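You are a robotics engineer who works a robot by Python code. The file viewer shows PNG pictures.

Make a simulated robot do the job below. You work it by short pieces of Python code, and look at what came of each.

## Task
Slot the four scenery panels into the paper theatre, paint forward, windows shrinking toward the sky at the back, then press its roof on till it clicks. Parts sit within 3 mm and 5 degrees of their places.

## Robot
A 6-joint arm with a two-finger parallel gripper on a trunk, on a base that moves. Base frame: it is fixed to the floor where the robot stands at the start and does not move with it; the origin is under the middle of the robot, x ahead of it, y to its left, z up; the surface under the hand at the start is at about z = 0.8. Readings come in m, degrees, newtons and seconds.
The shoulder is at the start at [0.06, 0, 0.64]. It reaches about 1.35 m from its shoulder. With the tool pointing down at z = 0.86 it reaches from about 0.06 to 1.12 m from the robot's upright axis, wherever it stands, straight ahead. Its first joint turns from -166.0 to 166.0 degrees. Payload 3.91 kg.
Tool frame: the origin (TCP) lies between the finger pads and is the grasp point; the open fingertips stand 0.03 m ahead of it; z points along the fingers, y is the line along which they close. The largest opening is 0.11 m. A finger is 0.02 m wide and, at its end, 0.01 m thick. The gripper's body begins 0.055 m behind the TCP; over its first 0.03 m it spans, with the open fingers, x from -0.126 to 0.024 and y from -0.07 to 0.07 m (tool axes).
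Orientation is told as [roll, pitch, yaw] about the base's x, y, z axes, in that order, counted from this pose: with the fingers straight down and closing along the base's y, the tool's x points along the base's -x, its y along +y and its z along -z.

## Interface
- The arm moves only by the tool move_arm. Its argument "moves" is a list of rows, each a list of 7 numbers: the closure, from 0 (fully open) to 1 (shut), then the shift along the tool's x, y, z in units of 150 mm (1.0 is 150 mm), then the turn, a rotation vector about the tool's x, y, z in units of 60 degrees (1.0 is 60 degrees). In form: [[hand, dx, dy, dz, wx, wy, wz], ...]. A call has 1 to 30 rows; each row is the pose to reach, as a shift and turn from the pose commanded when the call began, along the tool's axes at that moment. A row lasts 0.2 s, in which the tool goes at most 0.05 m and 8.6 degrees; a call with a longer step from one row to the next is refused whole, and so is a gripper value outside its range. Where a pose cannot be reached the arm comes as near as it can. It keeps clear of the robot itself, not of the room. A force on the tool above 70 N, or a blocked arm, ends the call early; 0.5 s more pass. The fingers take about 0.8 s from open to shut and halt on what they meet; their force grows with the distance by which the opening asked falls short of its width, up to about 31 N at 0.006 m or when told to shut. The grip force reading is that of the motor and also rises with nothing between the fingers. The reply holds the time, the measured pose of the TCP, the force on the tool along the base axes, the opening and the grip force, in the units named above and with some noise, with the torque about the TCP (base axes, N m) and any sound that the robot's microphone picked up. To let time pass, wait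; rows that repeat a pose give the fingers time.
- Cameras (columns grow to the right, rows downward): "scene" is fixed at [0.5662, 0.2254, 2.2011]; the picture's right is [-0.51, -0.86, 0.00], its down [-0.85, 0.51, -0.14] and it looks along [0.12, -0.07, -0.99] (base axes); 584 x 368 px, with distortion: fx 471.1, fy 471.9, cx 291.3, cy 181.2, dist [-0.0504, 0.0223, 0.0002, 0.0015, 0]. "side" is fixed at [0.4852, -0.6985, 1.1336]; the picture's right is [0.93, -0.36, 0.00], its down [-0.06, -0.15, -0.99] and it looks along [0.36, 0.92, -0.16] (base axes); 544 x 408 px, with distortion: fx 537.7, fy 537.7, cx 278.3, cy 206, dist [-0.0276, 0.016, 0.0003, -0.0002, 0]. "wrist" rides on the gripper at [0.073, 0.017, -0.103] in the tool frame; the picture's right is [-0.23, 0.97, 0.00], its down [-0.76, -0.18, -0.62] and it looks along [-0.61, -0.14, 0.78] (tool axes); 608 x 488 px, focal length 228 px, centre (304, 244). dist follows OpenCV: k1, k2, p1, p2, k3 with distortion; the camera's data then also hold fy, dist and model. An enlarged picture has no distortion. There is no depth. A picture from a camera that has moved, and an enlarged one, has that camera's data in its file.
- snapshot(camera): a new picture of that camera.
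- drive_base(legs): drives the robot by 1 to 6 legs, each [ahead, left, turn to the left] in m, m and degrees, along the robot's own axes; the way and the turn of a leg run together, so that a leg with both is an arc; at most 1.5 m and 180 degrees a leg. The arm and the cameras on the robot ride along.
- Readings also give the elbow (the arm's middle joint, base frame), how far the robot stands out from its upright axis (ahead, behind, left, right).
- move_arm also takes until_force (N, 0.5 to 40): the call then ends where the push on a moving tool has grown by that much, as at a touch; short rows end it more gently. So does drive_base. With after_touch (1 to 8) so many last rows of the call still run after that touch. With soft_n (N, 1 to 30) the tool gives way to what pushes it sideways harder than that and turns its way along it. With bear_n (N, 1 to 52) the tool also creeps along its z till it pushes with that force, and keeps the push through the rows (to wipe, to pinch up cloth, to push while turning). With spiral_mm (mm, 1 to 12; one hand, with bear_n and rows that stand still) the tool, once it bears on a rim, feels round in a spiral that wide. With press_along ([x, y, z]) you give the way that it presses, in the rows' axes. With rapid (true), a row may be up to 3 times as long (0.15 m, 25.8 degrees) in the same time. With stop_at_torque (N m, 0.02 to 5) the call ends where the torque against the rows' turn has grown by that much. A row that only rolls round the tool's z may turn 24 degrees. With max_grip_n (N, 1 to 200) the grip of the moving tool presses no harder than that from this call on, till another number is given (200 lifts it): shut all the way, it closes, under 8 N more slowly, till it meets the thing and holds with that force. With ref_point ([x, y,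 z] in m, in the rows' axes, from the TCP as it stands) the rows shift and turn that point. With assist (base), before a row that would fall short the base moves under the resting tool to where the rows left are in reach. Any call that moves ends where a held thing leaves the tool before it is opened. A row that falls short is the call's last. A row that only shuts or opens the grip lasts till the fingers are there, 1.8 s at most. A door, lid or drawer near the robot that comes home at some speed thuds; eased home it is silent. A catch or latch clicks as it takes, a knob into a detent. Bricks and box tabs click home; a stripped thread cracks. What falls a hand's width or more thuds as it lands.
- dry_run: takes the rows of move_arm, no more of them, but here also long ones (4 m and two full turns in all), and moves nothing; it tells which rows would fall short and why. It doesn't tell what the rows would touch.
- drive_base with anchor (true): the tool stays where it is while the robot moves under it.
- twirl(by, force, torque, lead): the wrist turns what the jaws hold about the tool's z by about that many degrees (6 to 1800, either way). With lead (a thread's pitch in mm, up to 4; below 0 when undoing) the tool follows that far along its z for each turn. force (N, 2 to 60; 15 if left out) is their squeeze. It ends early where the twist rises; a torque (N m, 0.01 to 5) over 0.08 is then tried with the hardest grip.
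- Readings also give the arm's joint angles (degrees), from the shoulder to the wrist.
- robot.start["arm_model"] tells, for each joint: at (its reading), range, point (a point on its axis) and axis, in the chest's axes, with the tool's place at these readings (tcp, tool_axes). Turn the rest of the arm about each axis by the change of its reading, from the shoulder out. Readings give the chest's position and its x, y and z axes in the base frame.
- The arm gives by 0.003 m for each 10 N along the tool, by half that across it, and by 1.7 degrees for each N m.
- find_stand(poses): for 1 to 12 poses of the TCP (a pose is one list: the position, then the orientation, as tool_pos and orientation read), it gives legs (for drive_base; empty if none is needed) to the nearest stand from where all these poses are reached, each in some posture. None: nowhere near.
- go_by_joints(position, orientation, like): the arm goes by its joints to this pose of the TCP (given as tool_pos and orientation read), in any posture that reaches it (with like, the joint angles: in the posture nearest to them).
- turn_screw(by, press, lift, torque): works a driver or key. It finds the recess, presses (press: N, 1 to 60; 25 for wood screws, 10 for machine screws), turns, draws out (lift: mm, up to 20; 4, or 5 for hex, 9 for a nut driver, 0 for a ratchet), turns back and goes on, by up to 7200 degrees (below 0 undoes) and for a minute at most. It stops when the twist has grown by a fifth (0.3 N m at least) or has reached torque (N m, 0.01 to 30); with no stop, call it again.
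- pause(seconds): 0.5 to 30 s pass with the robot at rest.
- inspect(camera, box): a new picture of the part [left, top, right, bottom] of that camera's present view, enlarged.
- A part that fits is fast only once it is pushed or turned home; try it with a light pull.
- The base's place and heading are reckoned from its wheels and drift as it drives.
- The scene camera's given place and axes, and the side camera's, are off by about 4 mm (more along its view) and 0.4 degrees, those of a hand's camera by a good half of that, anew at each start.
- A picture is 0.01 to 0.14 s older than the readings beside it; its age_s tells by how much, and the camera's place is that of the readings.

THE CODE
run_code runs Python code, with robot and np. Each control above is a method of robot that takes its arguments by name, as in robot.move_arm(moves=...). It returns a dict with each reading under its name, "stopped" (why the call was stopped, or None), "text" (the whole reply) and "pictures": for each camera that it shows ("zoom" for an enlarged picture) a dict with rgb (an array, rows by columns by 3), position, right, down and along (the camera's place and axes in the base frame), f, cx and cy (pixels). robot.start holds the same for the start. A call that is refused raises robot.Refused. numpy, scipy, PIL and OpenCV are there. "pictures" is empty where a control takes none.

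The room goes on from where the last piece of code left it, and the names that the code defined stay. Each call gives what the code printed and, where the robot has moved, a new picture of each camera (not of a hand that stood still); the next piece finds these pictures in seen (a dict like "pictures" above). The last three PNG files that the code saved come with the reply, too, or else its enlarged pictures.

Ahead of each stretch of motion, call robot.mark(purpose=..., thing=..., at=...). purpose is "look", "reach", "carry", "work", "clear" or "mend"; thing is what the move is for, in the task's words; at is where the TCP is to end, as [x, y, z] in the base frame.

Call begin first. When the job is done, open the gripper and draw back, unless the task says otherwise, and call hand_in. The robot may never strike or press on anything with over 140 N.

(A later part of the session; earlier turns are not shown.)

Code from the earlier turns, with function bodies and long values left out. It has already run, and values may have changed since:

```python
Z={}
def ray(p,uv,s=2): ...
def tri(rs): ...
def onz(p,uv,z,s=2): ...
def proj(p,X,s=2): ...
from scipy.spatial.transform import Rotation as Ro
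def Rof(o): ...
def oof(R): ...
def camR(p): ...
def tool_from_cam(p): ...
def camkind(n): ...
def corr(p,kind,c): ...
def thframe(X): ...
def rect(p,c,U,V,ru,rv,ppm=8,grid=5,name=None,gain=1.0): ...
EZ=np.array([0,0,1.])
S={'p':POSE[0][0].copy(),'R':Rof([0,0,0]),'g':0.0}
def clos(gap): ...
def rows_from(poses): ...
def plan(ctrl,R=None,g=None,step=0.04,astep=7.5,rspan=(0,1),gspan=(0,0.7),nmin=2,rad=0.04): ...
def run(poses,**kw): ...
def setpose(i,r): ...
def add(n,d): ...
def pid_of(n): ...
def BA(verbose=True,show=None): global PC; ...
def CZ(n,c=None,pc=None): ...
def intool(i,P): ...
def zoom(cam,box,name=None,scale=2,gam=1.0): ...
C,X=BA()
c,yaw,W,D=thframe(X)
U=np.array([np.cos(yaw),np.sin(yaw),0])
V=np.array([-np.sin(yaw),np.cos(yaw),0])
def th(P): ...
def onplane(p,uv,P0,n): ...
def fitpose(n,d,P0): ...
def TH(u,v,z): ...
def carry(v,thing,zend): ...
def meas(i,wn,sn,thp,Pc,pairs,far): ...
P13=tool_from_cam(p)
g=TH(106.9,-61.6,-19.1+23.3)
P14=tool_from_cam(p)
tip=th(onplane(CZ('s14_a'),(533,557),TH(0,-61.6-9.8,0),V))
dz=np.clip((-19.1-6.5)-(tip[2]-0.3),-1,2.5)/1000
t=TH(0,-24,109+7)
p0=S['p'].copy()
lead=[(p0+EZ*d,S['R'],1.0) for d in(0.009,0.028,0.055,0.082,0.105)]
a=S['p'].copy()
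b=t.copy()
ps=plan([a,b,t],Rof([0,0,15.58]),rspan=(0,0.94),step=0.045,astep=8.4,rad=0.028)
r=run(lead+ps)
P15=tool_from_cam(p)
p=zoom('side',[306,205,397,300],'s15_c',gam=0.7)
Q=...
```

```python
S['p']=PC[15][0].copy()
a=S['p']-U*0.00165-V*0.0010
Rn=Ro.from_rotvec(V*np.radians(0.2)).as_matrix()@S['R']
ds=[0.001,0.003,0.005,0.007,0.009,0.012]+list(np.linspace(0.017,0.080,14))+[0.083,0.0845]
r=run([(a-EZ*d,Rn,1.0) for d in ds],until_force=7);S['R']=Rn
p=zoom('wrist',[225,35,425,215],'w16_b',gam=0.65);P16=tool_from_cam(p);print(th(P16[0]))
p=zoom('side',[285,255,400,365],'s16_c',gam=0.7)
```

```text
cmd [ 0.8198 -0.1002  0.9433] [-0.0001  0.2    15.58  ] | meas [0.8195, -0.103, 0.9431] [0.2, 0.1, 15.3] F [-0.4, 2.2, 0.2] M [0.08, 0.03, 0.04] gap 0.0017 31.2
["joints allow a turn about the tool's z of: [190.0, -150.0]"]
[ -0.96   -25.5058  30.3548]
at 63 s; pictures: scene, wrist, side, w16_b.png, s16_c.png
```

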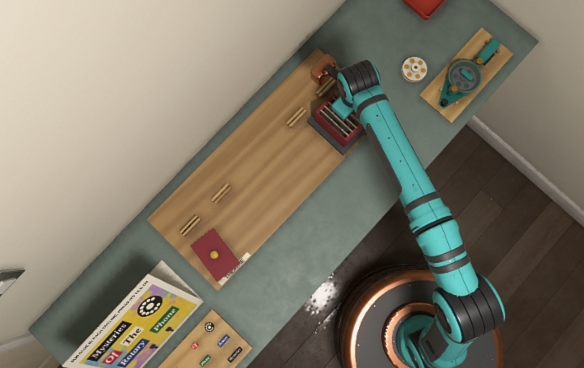

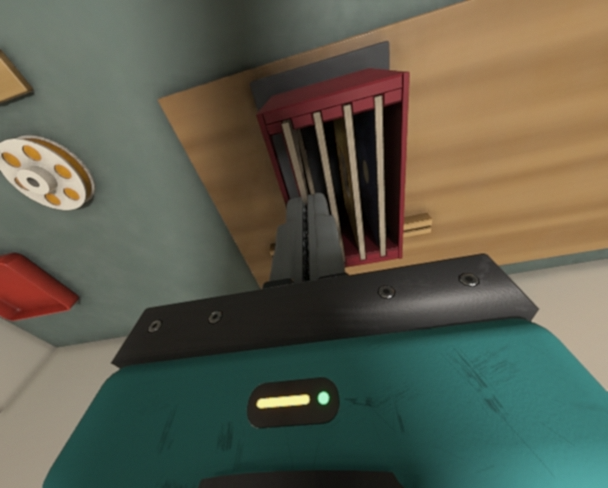

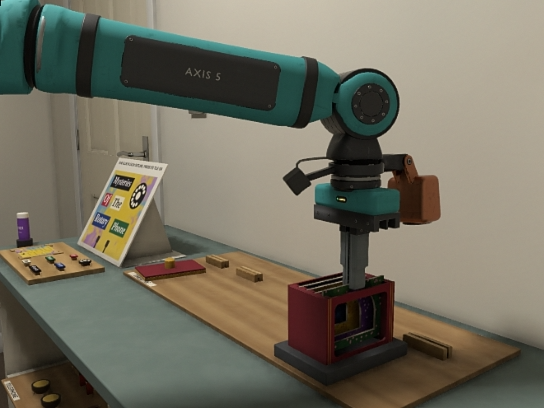

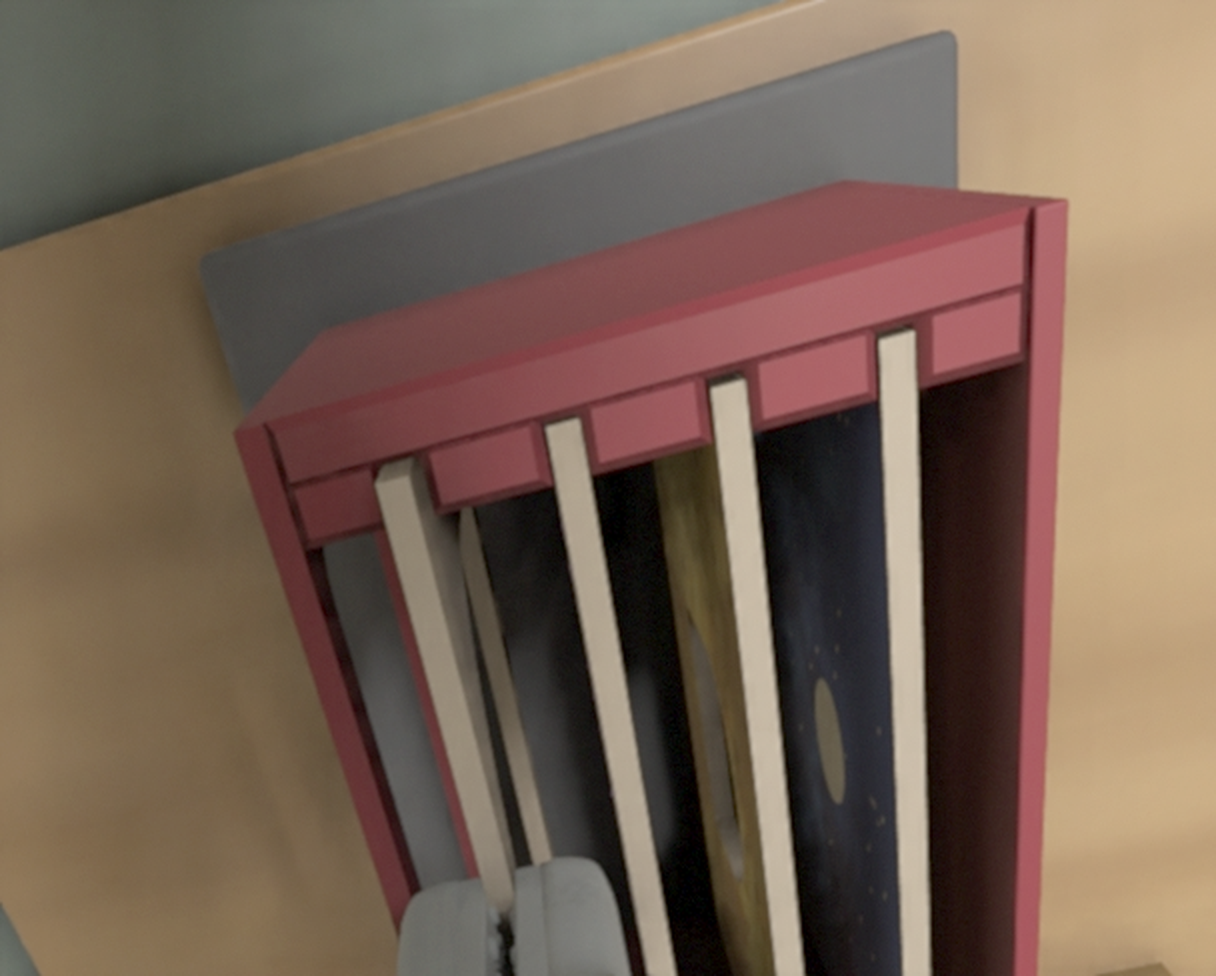

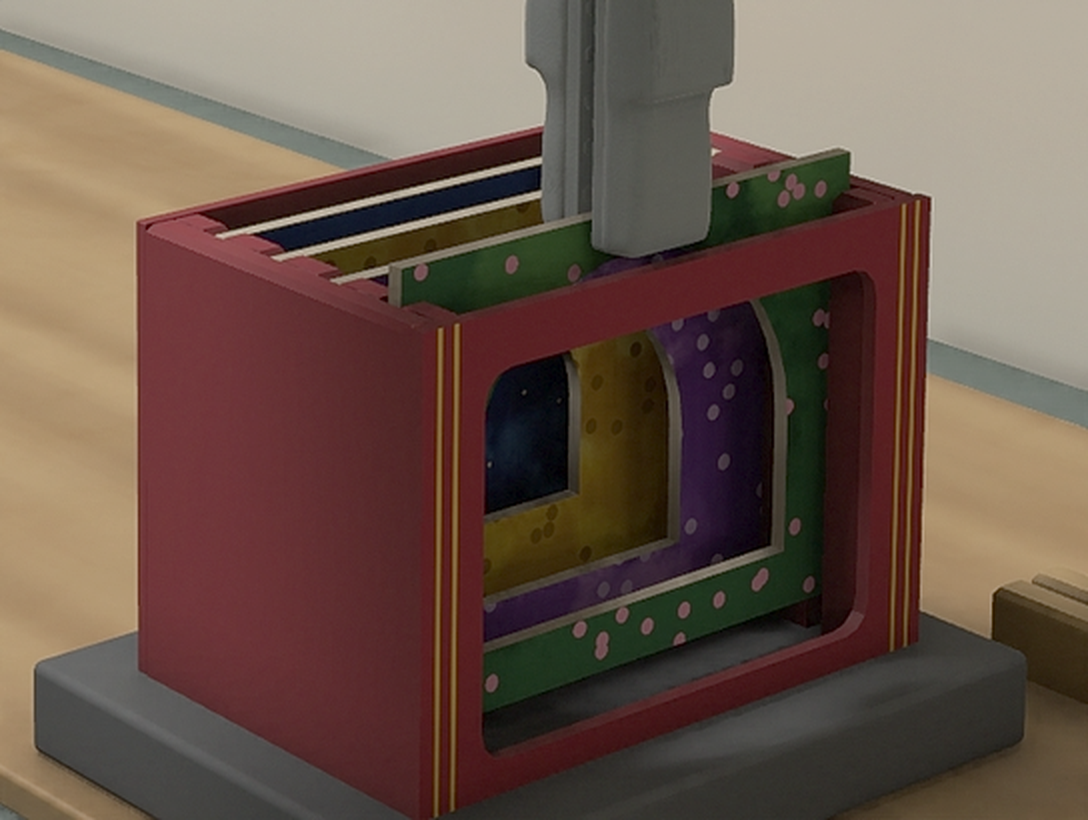

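```python
print(fitpose('w16_b',{'th_fn':(233,433),'th_bni':(1032,208),'th_bn':(1068,201),'th_bn0':(849,180)},(P16[0],S['R'])),th(PC[16][0]),oof(PC[16][1]),th(S['p']))
assert th(PC[16][0])[2]>30.6
robot.mark(purpose='clear',thing='green panel (largest window)',at=[float(a) for a in S['p']])
r=run([(S['p'],S['R'],clos(0.012))])
p=zoom('side',[275,140,425,385],'s17_a',gam=0.7)
p=zoom('side',[65,145,225,290],'s17_b',gam=0.8)
p=zoom('scene',[120,215,270,345],'t17_a',gam=0.8)
```

```text
[ 0.1489 -0.0111  1.8739  0.1294 -0.5147 -1.2679 -1.7776  1.7894] [ -1.2673 -24.1243  30.9056] [-0.0563  0.1448 15.5705] [ -0.8158 -23.9185  30.9967]
cmd [ 0.8198 -0.1002  0.9433] [-0.0001  0.2    15.58  ] | meas [0.8174, -0.1038, 0.9438] [0.0, 0.4, 15.3] F [-0.2, 0.3, -0.6] M [-0.02, -0.01, 0.01] gap 0.012 0.1
['mean force: [0.24, 1.04, -0.4]', "joints allow a turn about the tool's z of: [190.0, -150.0]"]
at 64 s; pictures: scene, wrist, side, s17_a.png, s17_b.png, t17_a.png
```

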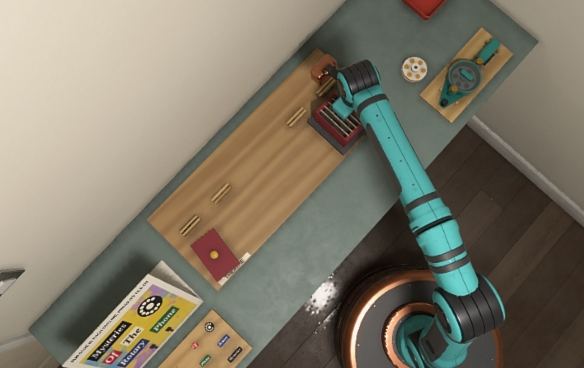

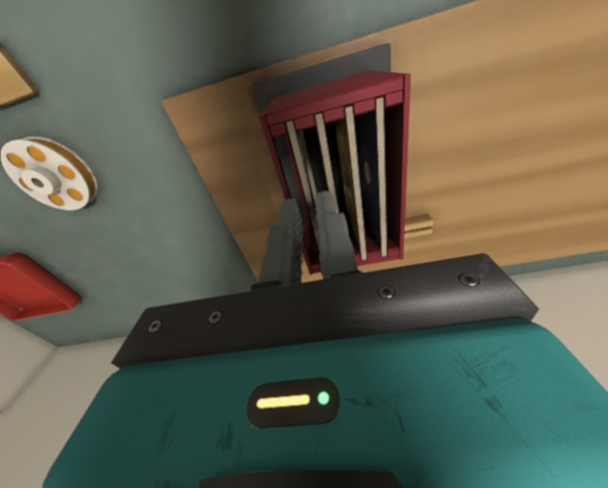

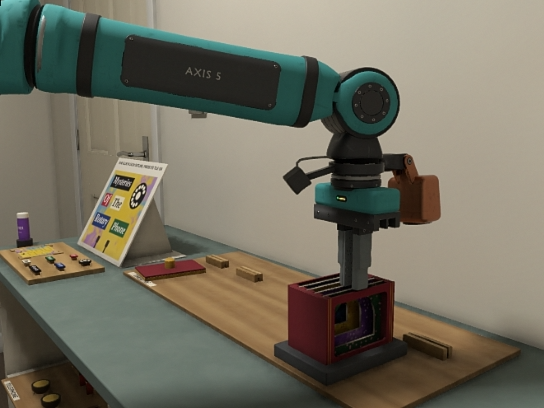

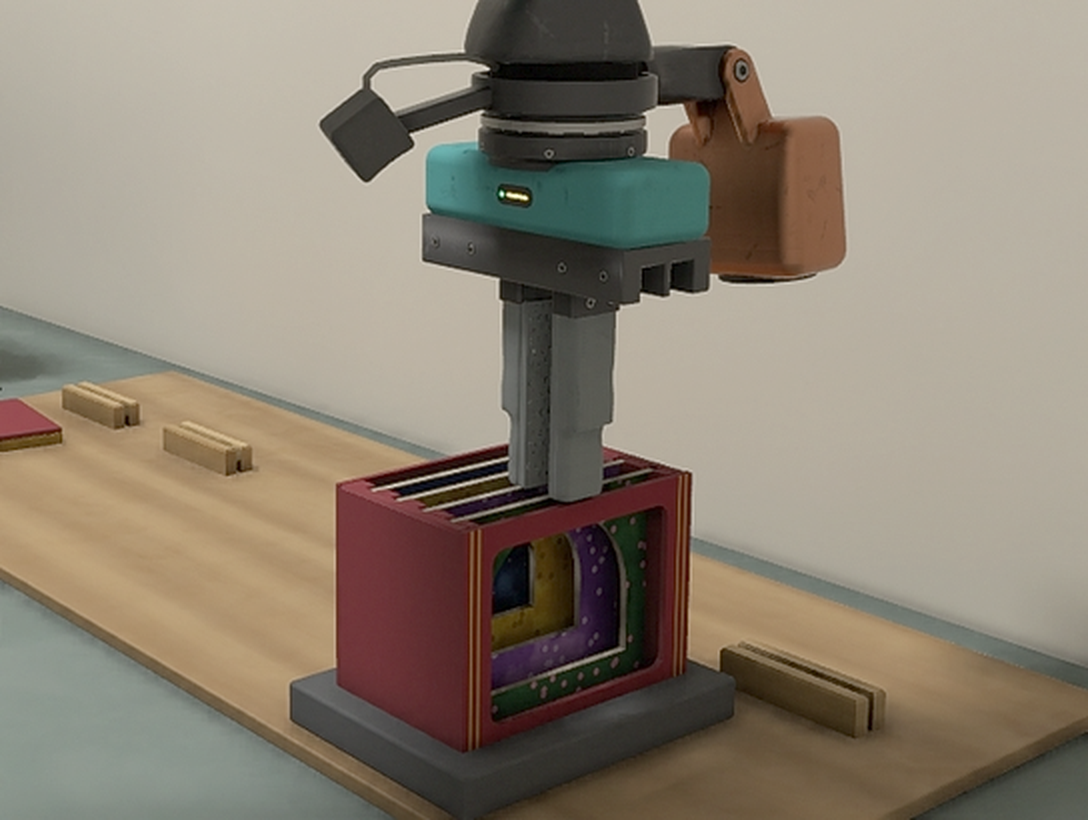

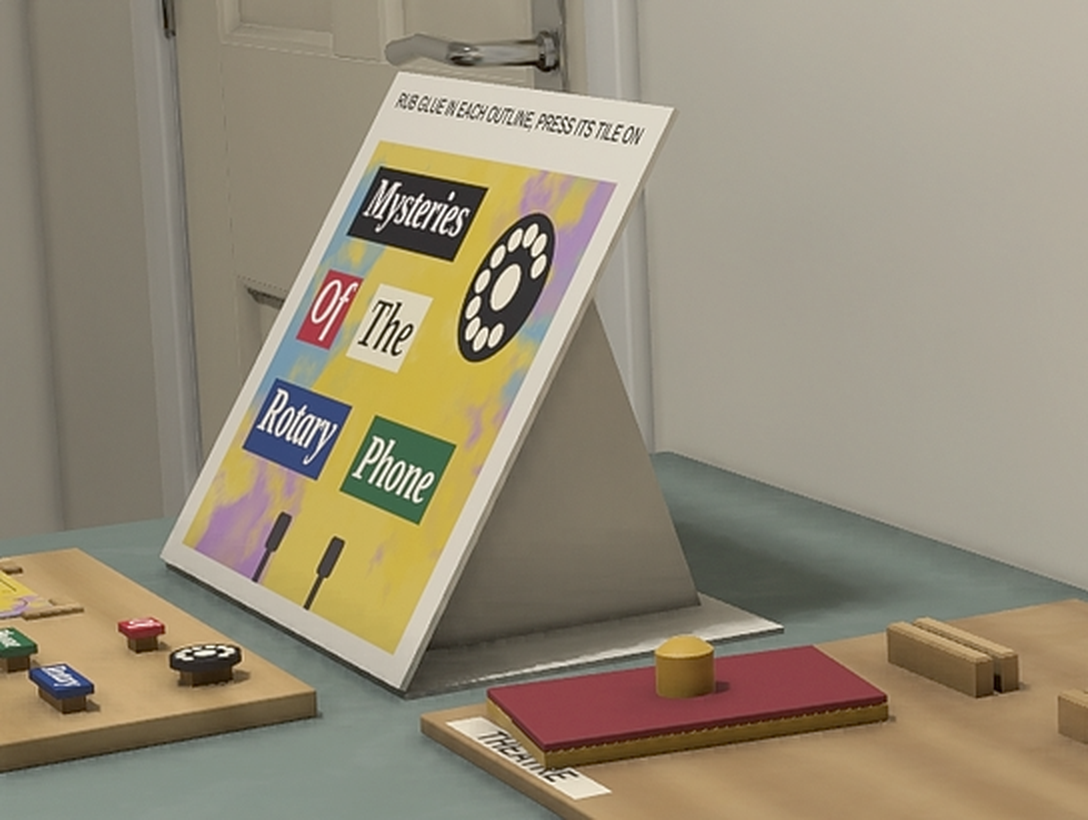

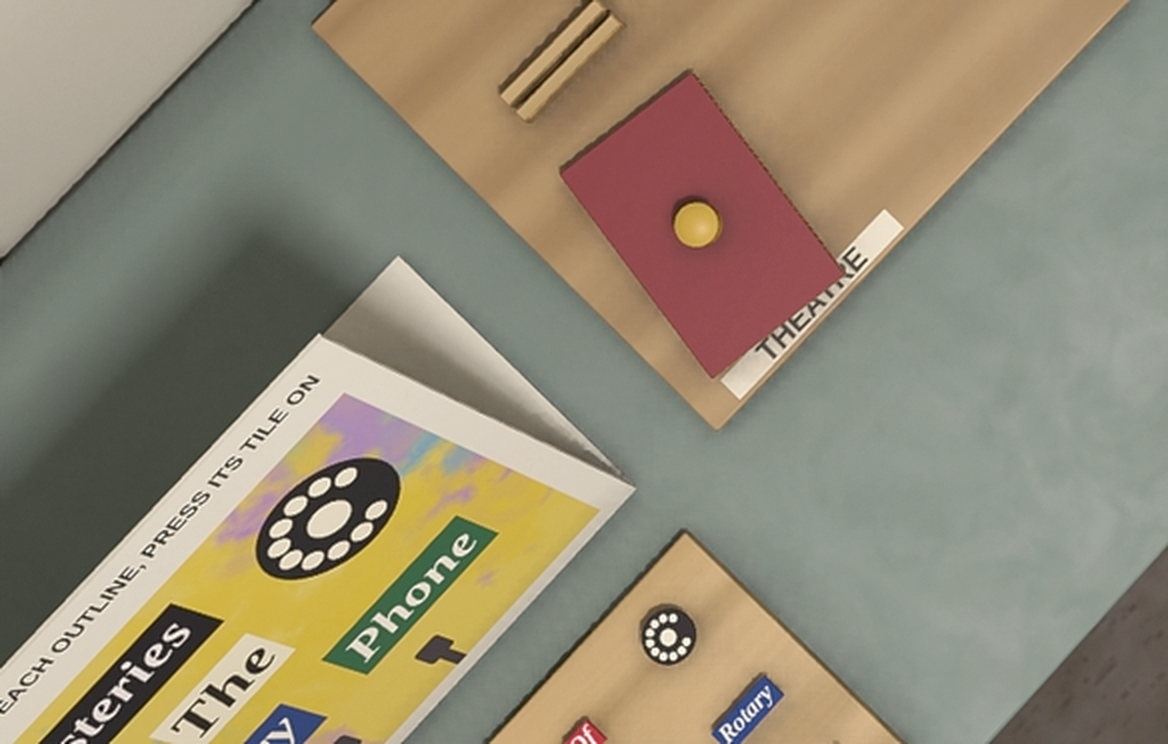

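```python
rc=np.mean([X[k] for k in('rA','rB','rC','rD')],0)
ru=(X['rA']-X['rB']+X['rD']-X['rC'])/2;rv=(X['rD']-X['rA']+X['rC']-X['rB'])/2
ryaw=np.degrees(np.arctan2(ru[1],ru[0]));print(rc,ryaw,np.degrees(np.arctan2(-rv[0],rv[1])),np.linalg.norm(ru),np.linalg.norm(rv))
def rel(P): return np.array([(P-rc)@U,(P-rc)@V,P[2]])*1000
st,e=tri([ray(CZ('t17_a'),(321,334)),ray(CZ('s17_b'),(673,108))]);print('sign top',rel(st),e)
sb,e=tri([ray(CZ('t17_a'),(636,487)),ray(CZ('s17_b'),(400,688))]);print('sign bot',rel(sb),e)
sp,e=tri([ray(CZ('t17_a'),(399,256)),ray(CZ('s17_b'),(783,626))]);print('plate',rel(sp),e)
RU=ru/np.linalg.norm(ru);RV=np.cross(EZ,RU)
d=rc-Z['s_roof']['position'];d[2]=0;d/=np.linalg.norm(d)
_=rect(CZ('s_roof'),rc,np.cross(d,EZ),EZ,(-25,25),(-10,30),16,name='r1',gain=1.3)
_=rect(CZ('s_roof'),rc-RV*0.043,RU,EZ,(-72,72),(-18,10),9,name='r2',gain=1.5)
_=rect(CZ('w1_b'),rc,RU,RV,(-72,72),(-50,50),8,name='r3',gain=1.2)
# hand outline in the tool frame, from the side picture
t16=PC[16]
for nm,uv,y in[('cam',(319,125),0.017),('cam',(366,182),0.017),('cam',(368,88),0.017),('teal',(427,150),0.065),('rail',(422,262),0.065),('rail',(620,290),-0.065),('rail',(710,289),-0.065),('org',(845,265),-0.025),('org',(835,118),-0.025),('wrist',(465,50),0),('wrist',(652,50),0)]:
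    print(nm,intool(16,onplane(CZ('s17_a'),uv,t16[0]+t16[1][:,1]*y,t16[1][:,1]))*1000)
p=zoom('scene',[285,40,385,125],'t17_b',gam=0.8)
```

```text
[0.6666 0.4262 0.8191] 7.572395366262438 7.363421239815054 0.12979291994321282 0.08413417551375761
sign top [  61.1477  120.8074 1030.1984] [np.float64(0.0010821607895637787), np.float64(0.0010821607895637804)]
sign bot [-68.2655 117.8991 806.1283] [np.float64(0.00016160931529309134), np.float64(0.00016160931529298804)]
plate [102.4192 121.6476 803.7832] [np.float64(0.00011706073296904694), np.float64(0.00011706073296886245)]
cam [ 102.3717   17.     -119.2093]
cam [ 81.1575  17.     -97.088 ]
cam [  80.264    17.     -131.1163]
teal [ 11.3917  65.     -99.1775]
rail [ 13.7196  65.     -53.2046]
rail [ 34.7886 -65.     -64.415 ]
rail [-11.6039 -65.     -59.1368]
org [-143.2323  -25.      -47.2364]
org [-132.4029  -25.     -110.0947]
wrist [  49.0668    0.     -144.2742]
wrist [ -48.9951    0.     -140.2901]
at 64 s; pictures: r2.png, r3.png, t17_b.png
```

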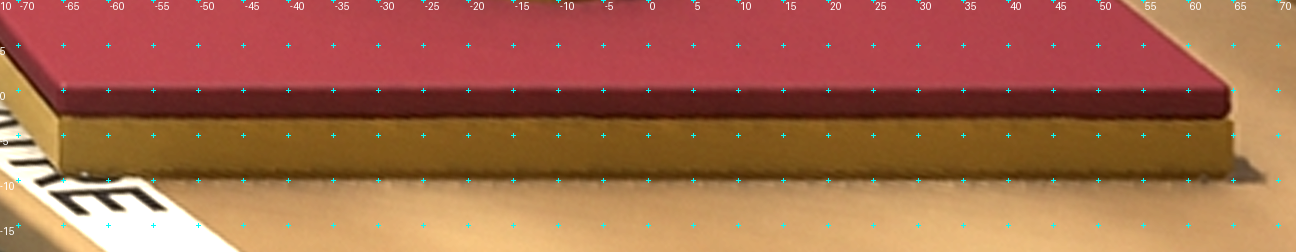

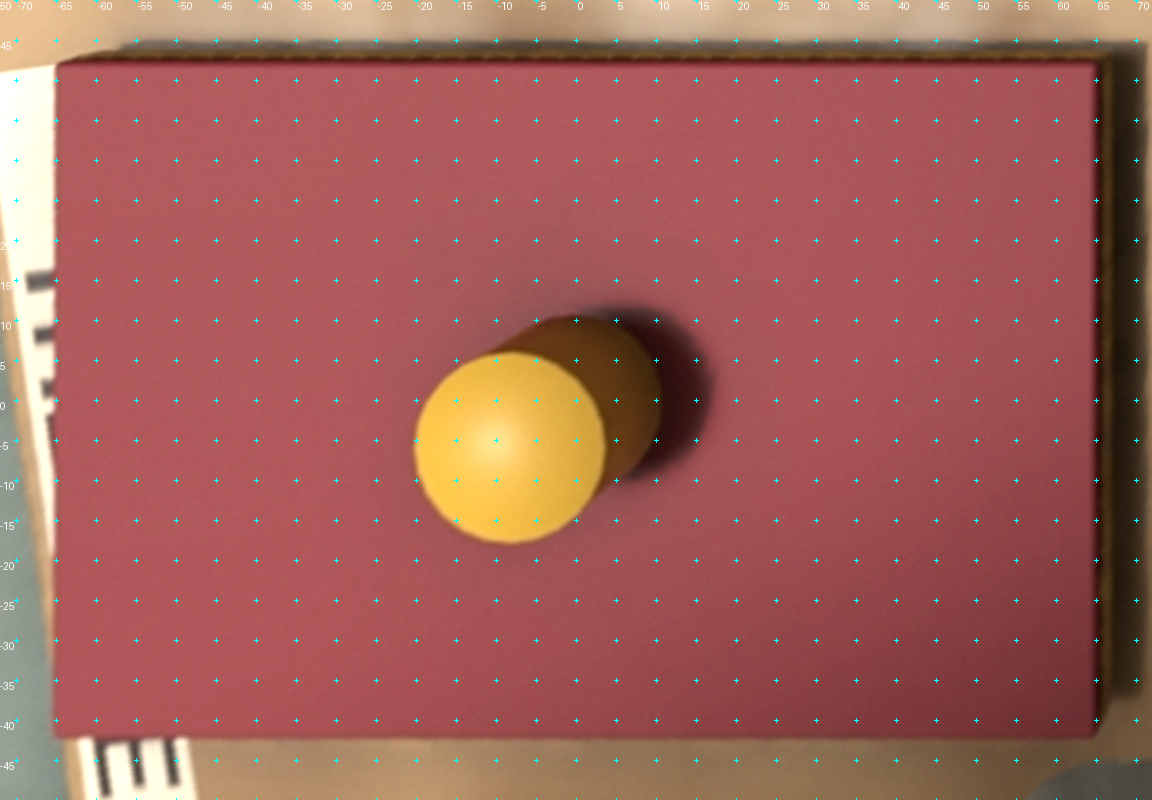

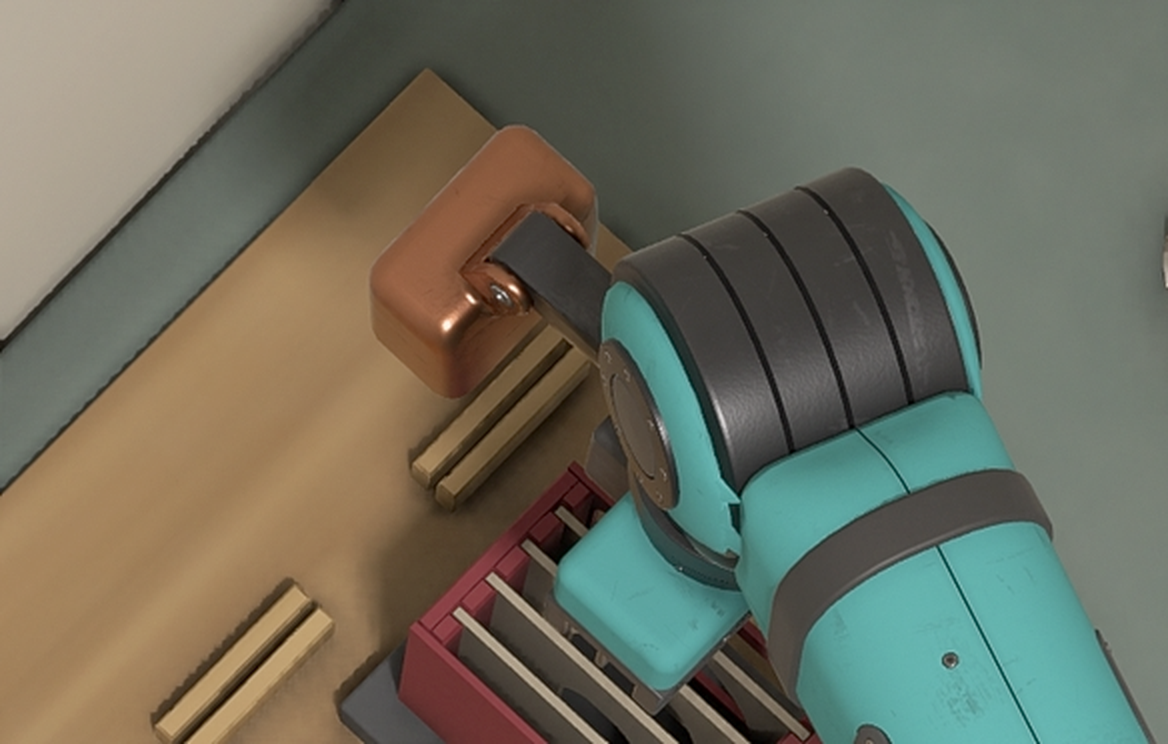

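View /workdir/runs/start0/r1.png

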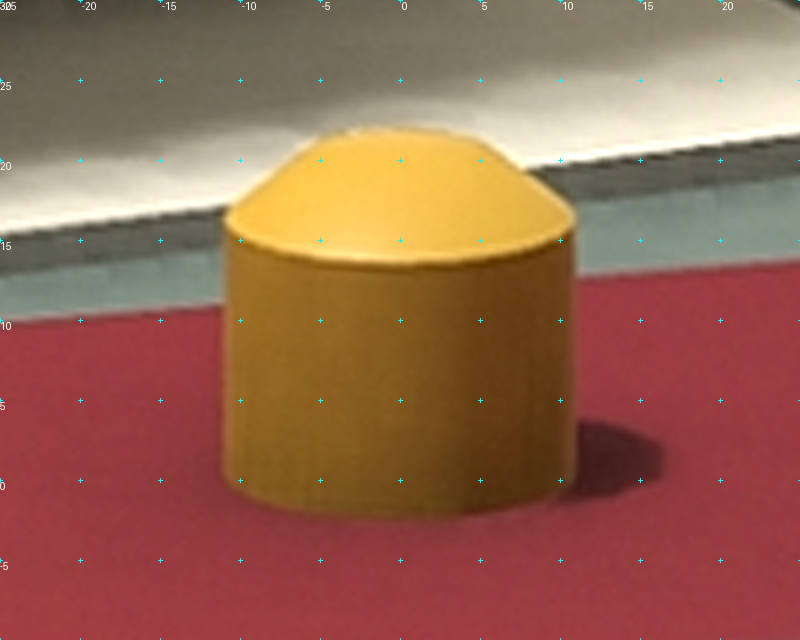

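```python
g=rc+EZ*(0.030+0.003)+np.array([0,0.001,0])
robot.mark(purpose='reach',thing='theatre roof (by its knob)',at=[float(a) for a in g])
p0=S['p'].copy()
ps=plan([p0+EZ*0.04,g+EZ*0.085,g],Rof([0,0,7.5]),clos(0.038),rspan=(0.1,0.8),gspan=(0.1,0.6),step=0.042,astep=8.3,rad=0.04)
ps=ps[:-1]+[(g+EZ*0.003,ps[-1][1],ps[-1][2]),ps[-1]]
print([th(q[0]).round(0).tolist() for q in ps]);r=run(ps)
p=zoom('wrist',[170,60,440,300],'w18_a',gam=0.8);P18=tool_from_cam(p);print(rel(P18[0]))
p=zoom('side',[122,228,213,296],'s18_a',gam=0.8)
p=zoom('scene',[295,90,383,156],'t18_a',gam=0.8)
```

```text
[[-1.0, -24.0, 40.0], [-1.0, -21.0, 60.0], [-1.0, 8.0, 68.0], [-2.0, 48.0, 65.0], [-2.0, 89.0, 61.0], [-2.0, 130.0, 58.0], [-3.0, 170.0, 55.0], [-3.0, 211.0, 51.0], [-4.0, 252.0, 48.0], [-4.0, 292.0, 44.0], [-5.0, 333.0, 41.0], [-5.0, 374.0, 38.0], [-5.0, 414.0, 34.0], [-6.0, 455.0, 31.0], [-6.0, 495.0, 27.0], [-6.0, 523.0, 0.0], [-7.0, 525.0, -31.0], [-7.0, 525.0, -51.0], [-7.0, 525.0, -57.0], [-7.0, 525.0, -60.0]]
cmd [0.6666 0.4272 0.8521] [0.  0.  7.5] | meas [0.6673, 0.4271, 0.8531] [-0.1, -0.2, 7.8] F [0.3, -0.4, -0.1] M [0.04, 0.0, 0.03] gap 0.0377 0.0
["joints allow a turn about the tool's z of: [140.0, -200.0]"]
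[ -0.0762   0.9801 851.9809]
at 68 s; pictures: scene, wrist, side, w18_a.png, s18_a.png, t18_a.png
```

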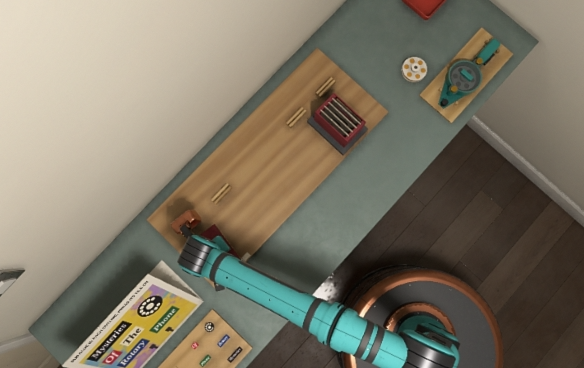

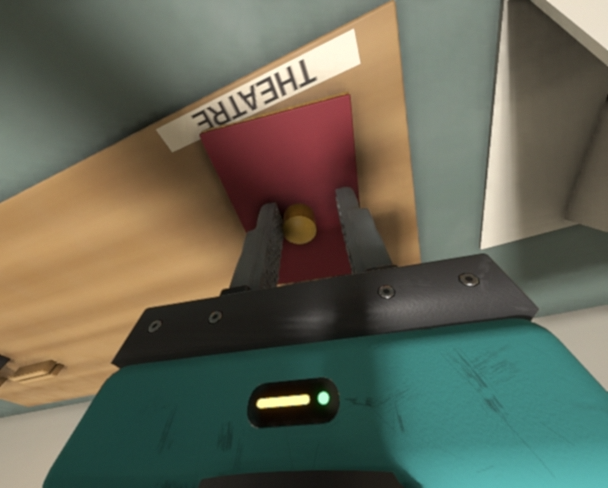

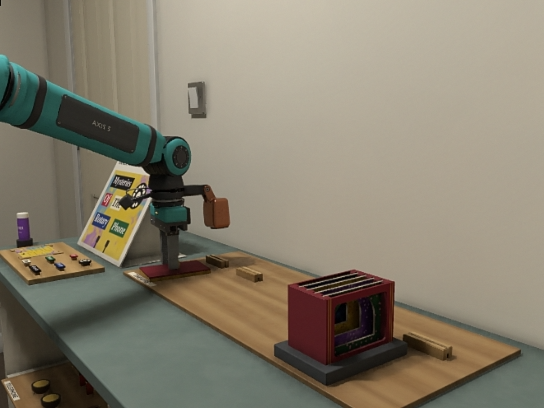

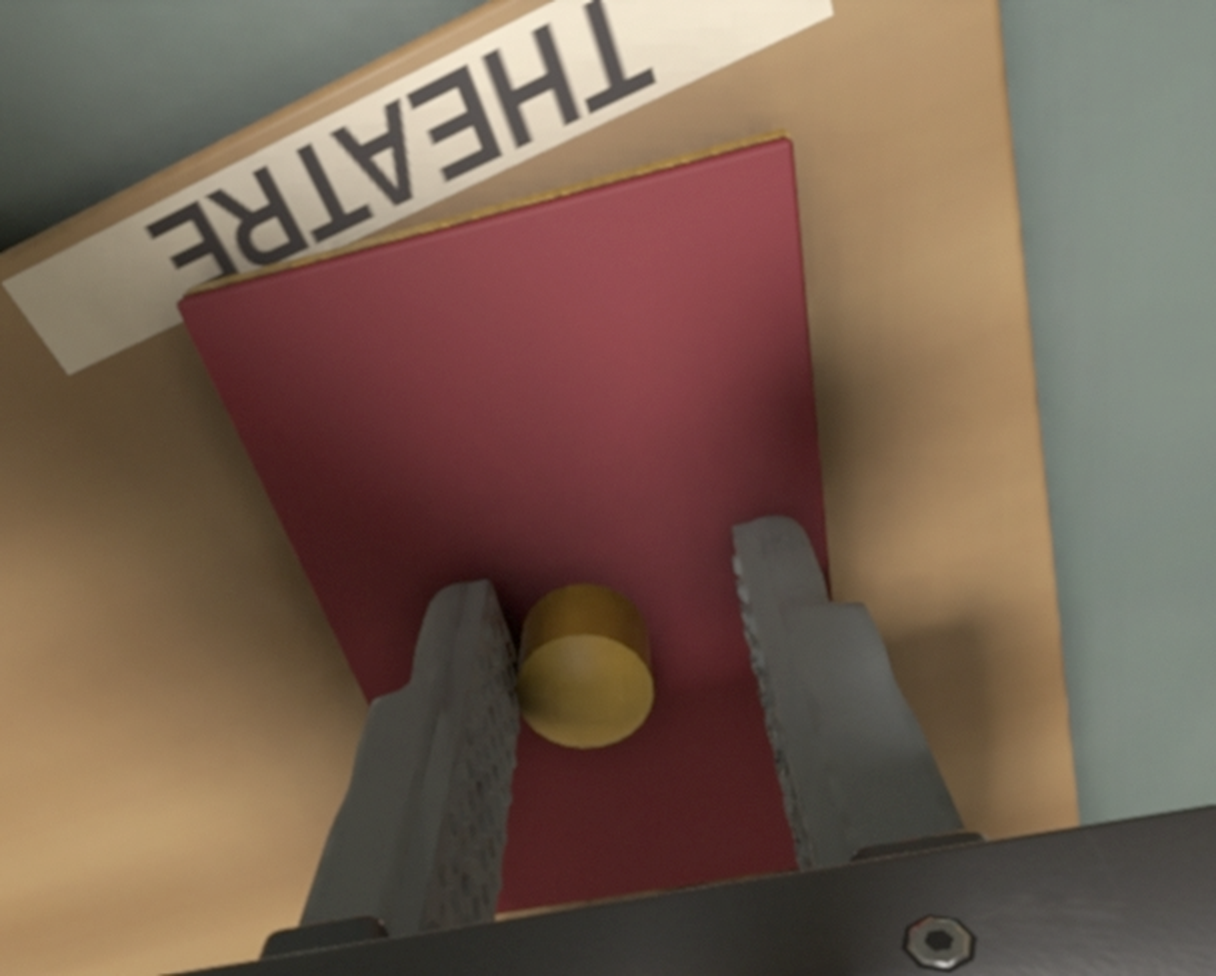

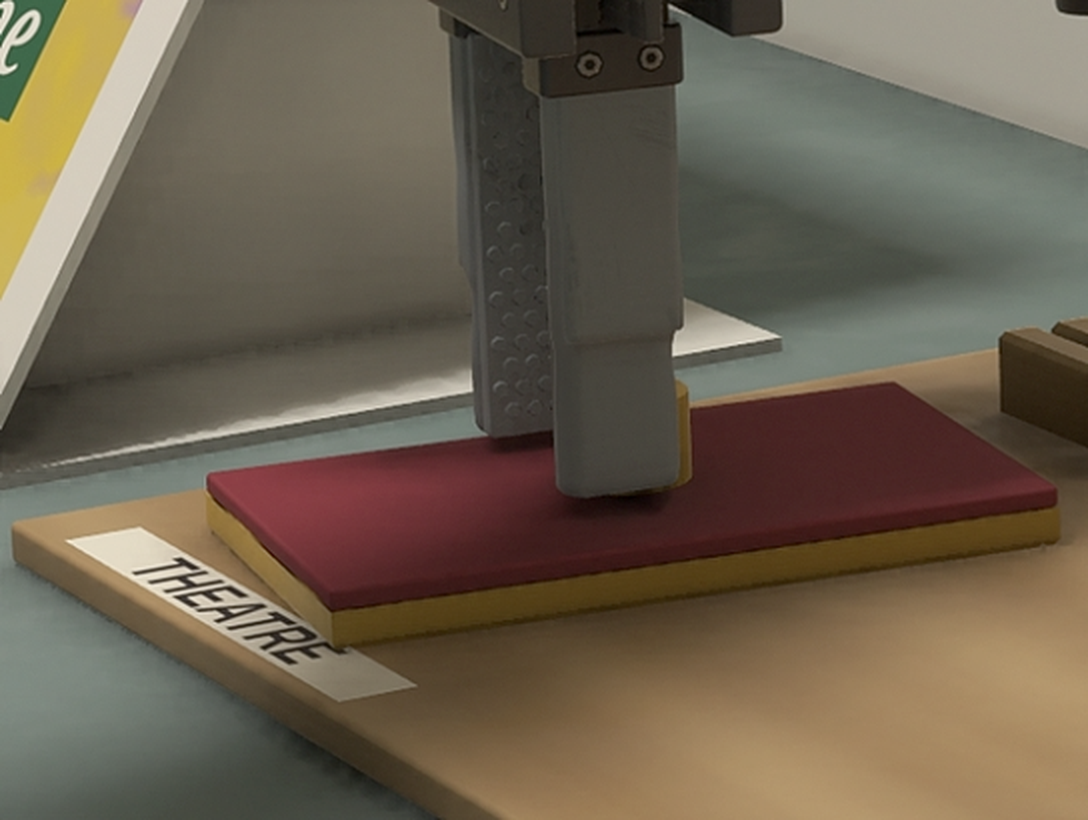

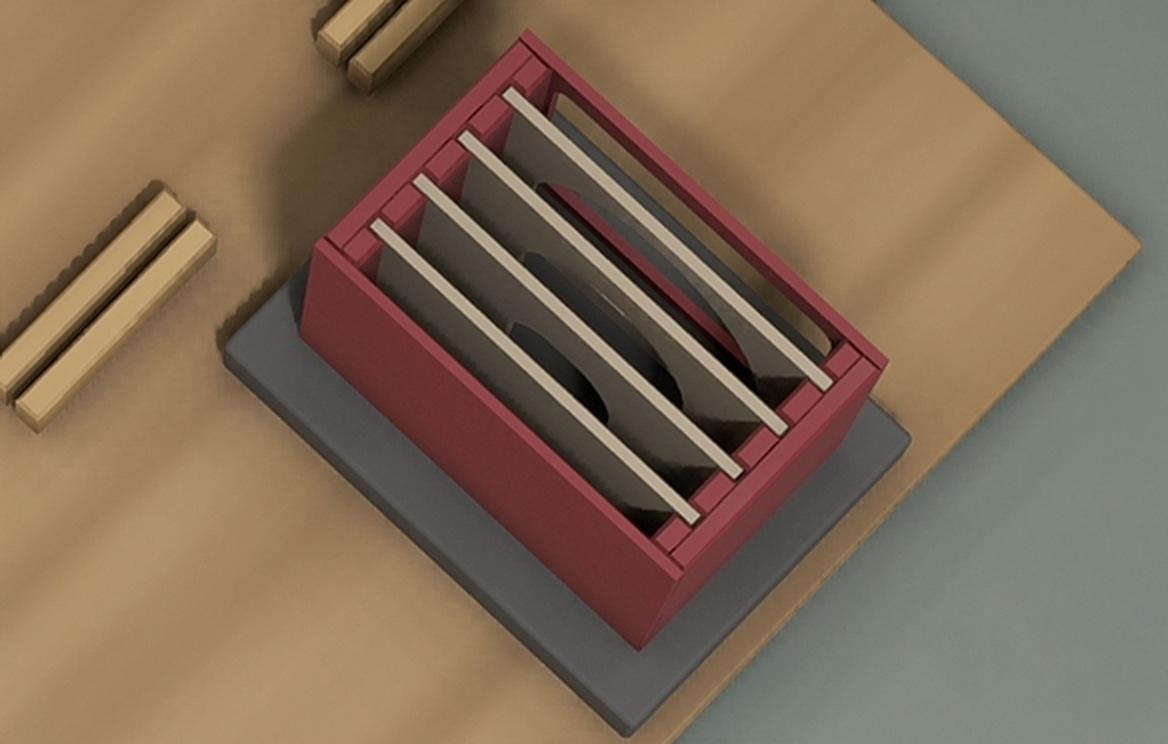

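```python
print(r['text'])
print(fitpose('w18_a',{'lab1':(69,376),'lab2':(2,283),'lab4':(833,14)},(P18[0],S['R'])),rel(PC[18][0]),oof(PC[18][1]))
qB,e=tri([ray(CZ('w18_a'),(178,304)),ray(CZ('s18_a'),(330,595))]);print(rel(qB),e,rel(X['rB']))
qC,e=tri([ray(CZ('w18_a'),(793,141)),ray(CZ('s18_a'),(207,475))]);print(rel(qC),e,rel(X['rC']))
for uv,k in[((1057,488),'rA'),((894,381),'rD')]: print(rel(onz(CZ('s18_a'),uv,rc[2])),rel(X[k]))
t,R=PC[18]
o=t.copy();o[2]=rc[2]
_=rect(CZ('w18_a'),o,R[:,1],R[:,0],(-55,55),(-90,70),6,name='r1',gain=1.5)
p=zoom('side',[65,145,225,290],'s18_b',gam=0.8)
p=zoom('scene',[120,195,270,325],'t18_b',gam=0.8)
```

```text
time: 68.4
tool_pos: [0.6673, 0.4271, 0.8531]
orientation: [-0.1, -0.2, 7.8]
wrist_force: [0.3, -0.4, -0.1]
moment: [0.04, 0.0, 0.03]
finger_gap: 0.0377
finger_force: 0.0
joint angles: [-35.2, 15.7, 0.0, 93.6, -0.2, 70.5, 27.5]
elbow: [0.2268, 0.1206, 1.1975]
joints allow a turn about the tool's z of: [140.0, -200.0]
robot x, y, heading: [-0.0011, -0.0023, 0.3]
stands out: [0.8, 0.305, 0.493, 0.305]
chest position: [0.0623, -0.0, 0.6389]
chest axes: [[1.0, 0.0, -0.0037], [0.0, 1.0, -0.0019], [0.0037, 0.0019, 1.0]]
[ 0.6068  0.3951 -0.6247  1.9105 -0.9952 -1.3952] [  0.0218  -1.6018 852.7425] [-0.0393  0.0056  7.624 ]
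[-64.409  -42.5393 818.6836] [np.float64(0.00020269799671986387), np.float64(0.00020269799671984837)] [-70.2416 -32.5083 819.0588]
[-52.0107  40.9263 818.9171] [np.float64(0.00021574077254488884), np.float64(0.0002157407725447504)] [-58.2776  50.6471 819.0428]
[ 64.4121 -61.1414 819.0823] [ 58.1799 -50.7568 819.0522]
[ 76.762   23.1223 819.0823] [ 70.3393  32.618  819.1754]
at 68 s; pictures: r1.png, s18_b.png, t18_b.png
```

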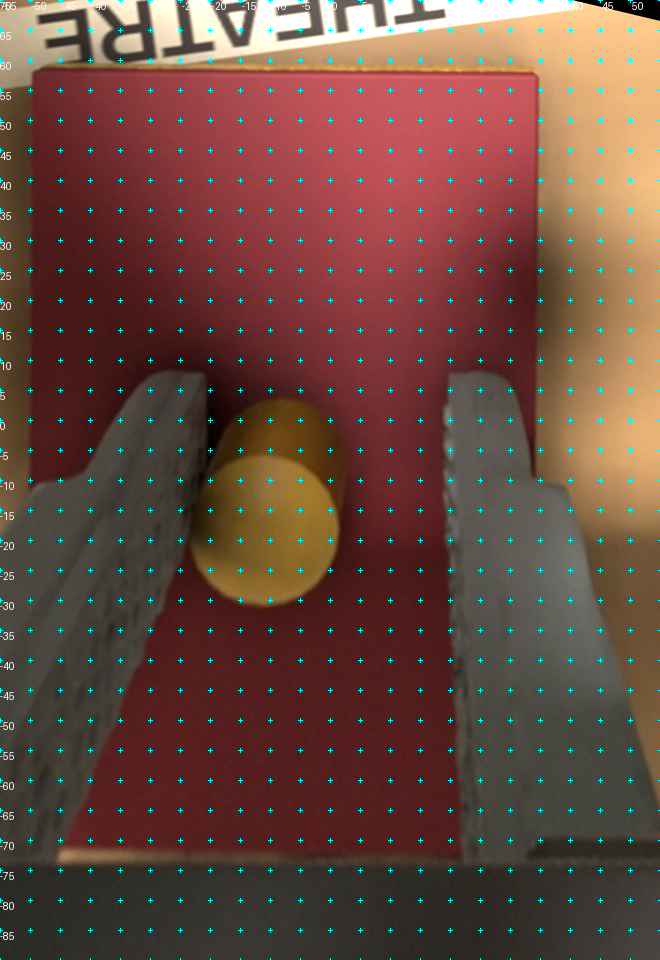

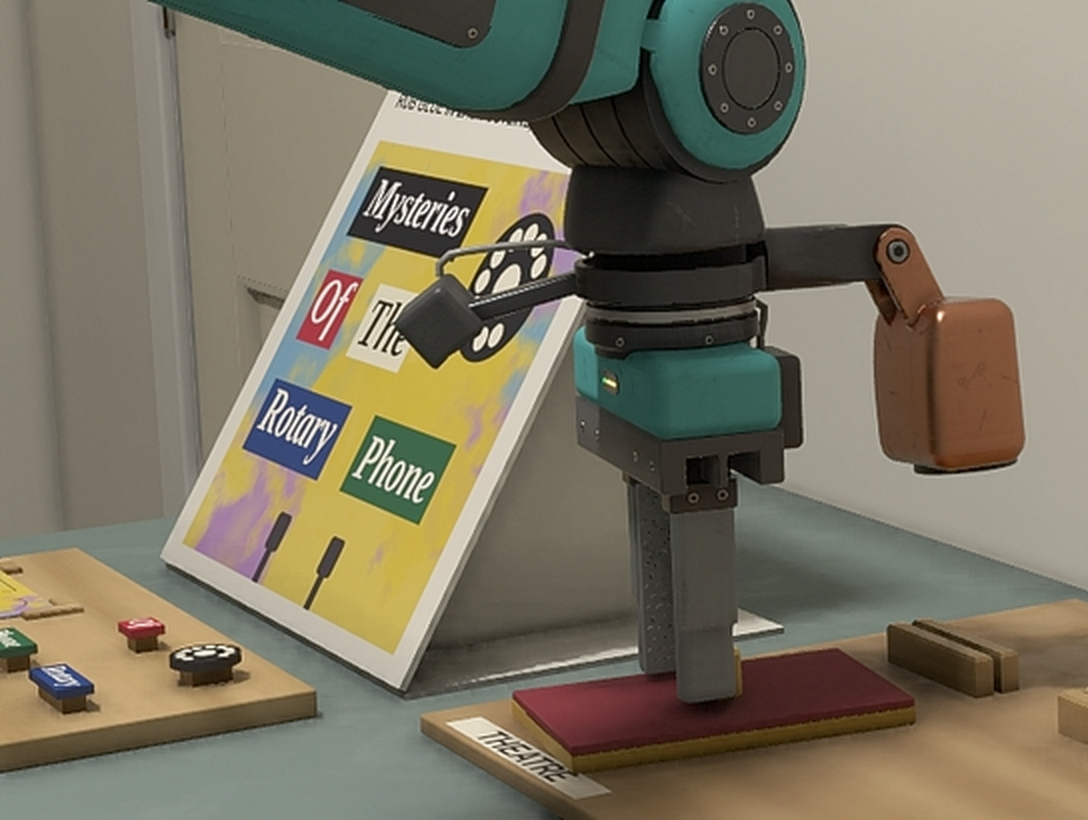

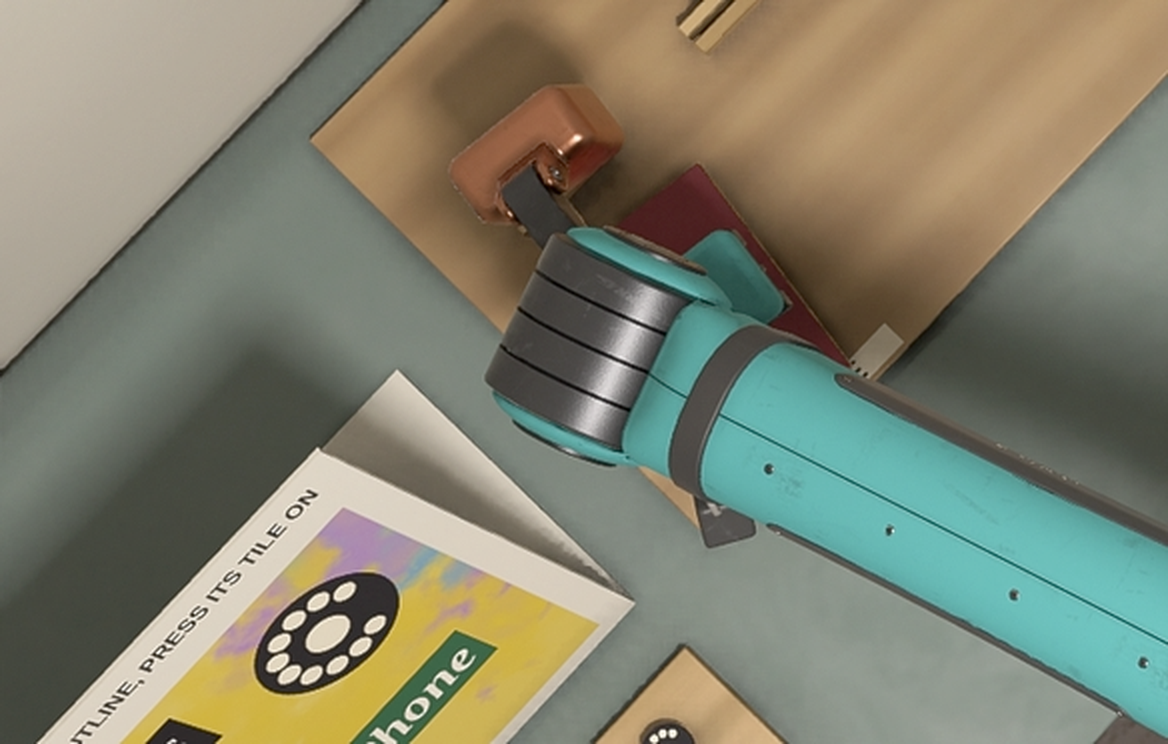

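```python
S['p']=PC[18][0].copy()
g=S['p']+PC[18][1]@np.array([-0.0074,-0.0077,0.0018])
robot.mark(purpose='reach',thing='theatre roof (by its knob)',at=[float(a) for a in g])
Rg=Rof([0,0,7.2])
m=S['p']+(g-S['p'])*0.6
r=run([(m,Rg,S['g']),(g,Rg,S['g']),(g,Rg,clos(0.030)),(g,Rg,1.0)])
p=zoom('wrist',[170,60,440,300],'w19_a',gam=0.8);P19=tool_from_cam(p);print(rel(P19[0]))
p=zoom('side',[122,228,213,296],'s19_a',gam=0.8)
```

```text
cmd [0.6754 0.4181 0.8509] [0.  0.  7.2] | meas [0.6752, 0.418, 0.8505] [-0.2, 0.2, 7.3] F [0.2, -0.4, -0.7] M [0.03, 0.0, -0.02] gap 0.0207 30.7
['mean force: [0.09, 0.05, -0.2]', "joints allow a turn about the tool's z of: [140.0, -200.0]"]
[  5.5664  -9.3913 850.7695]
at 70 s; pictures: scene, wrist, side, w19_a.png, s19_a.png
```

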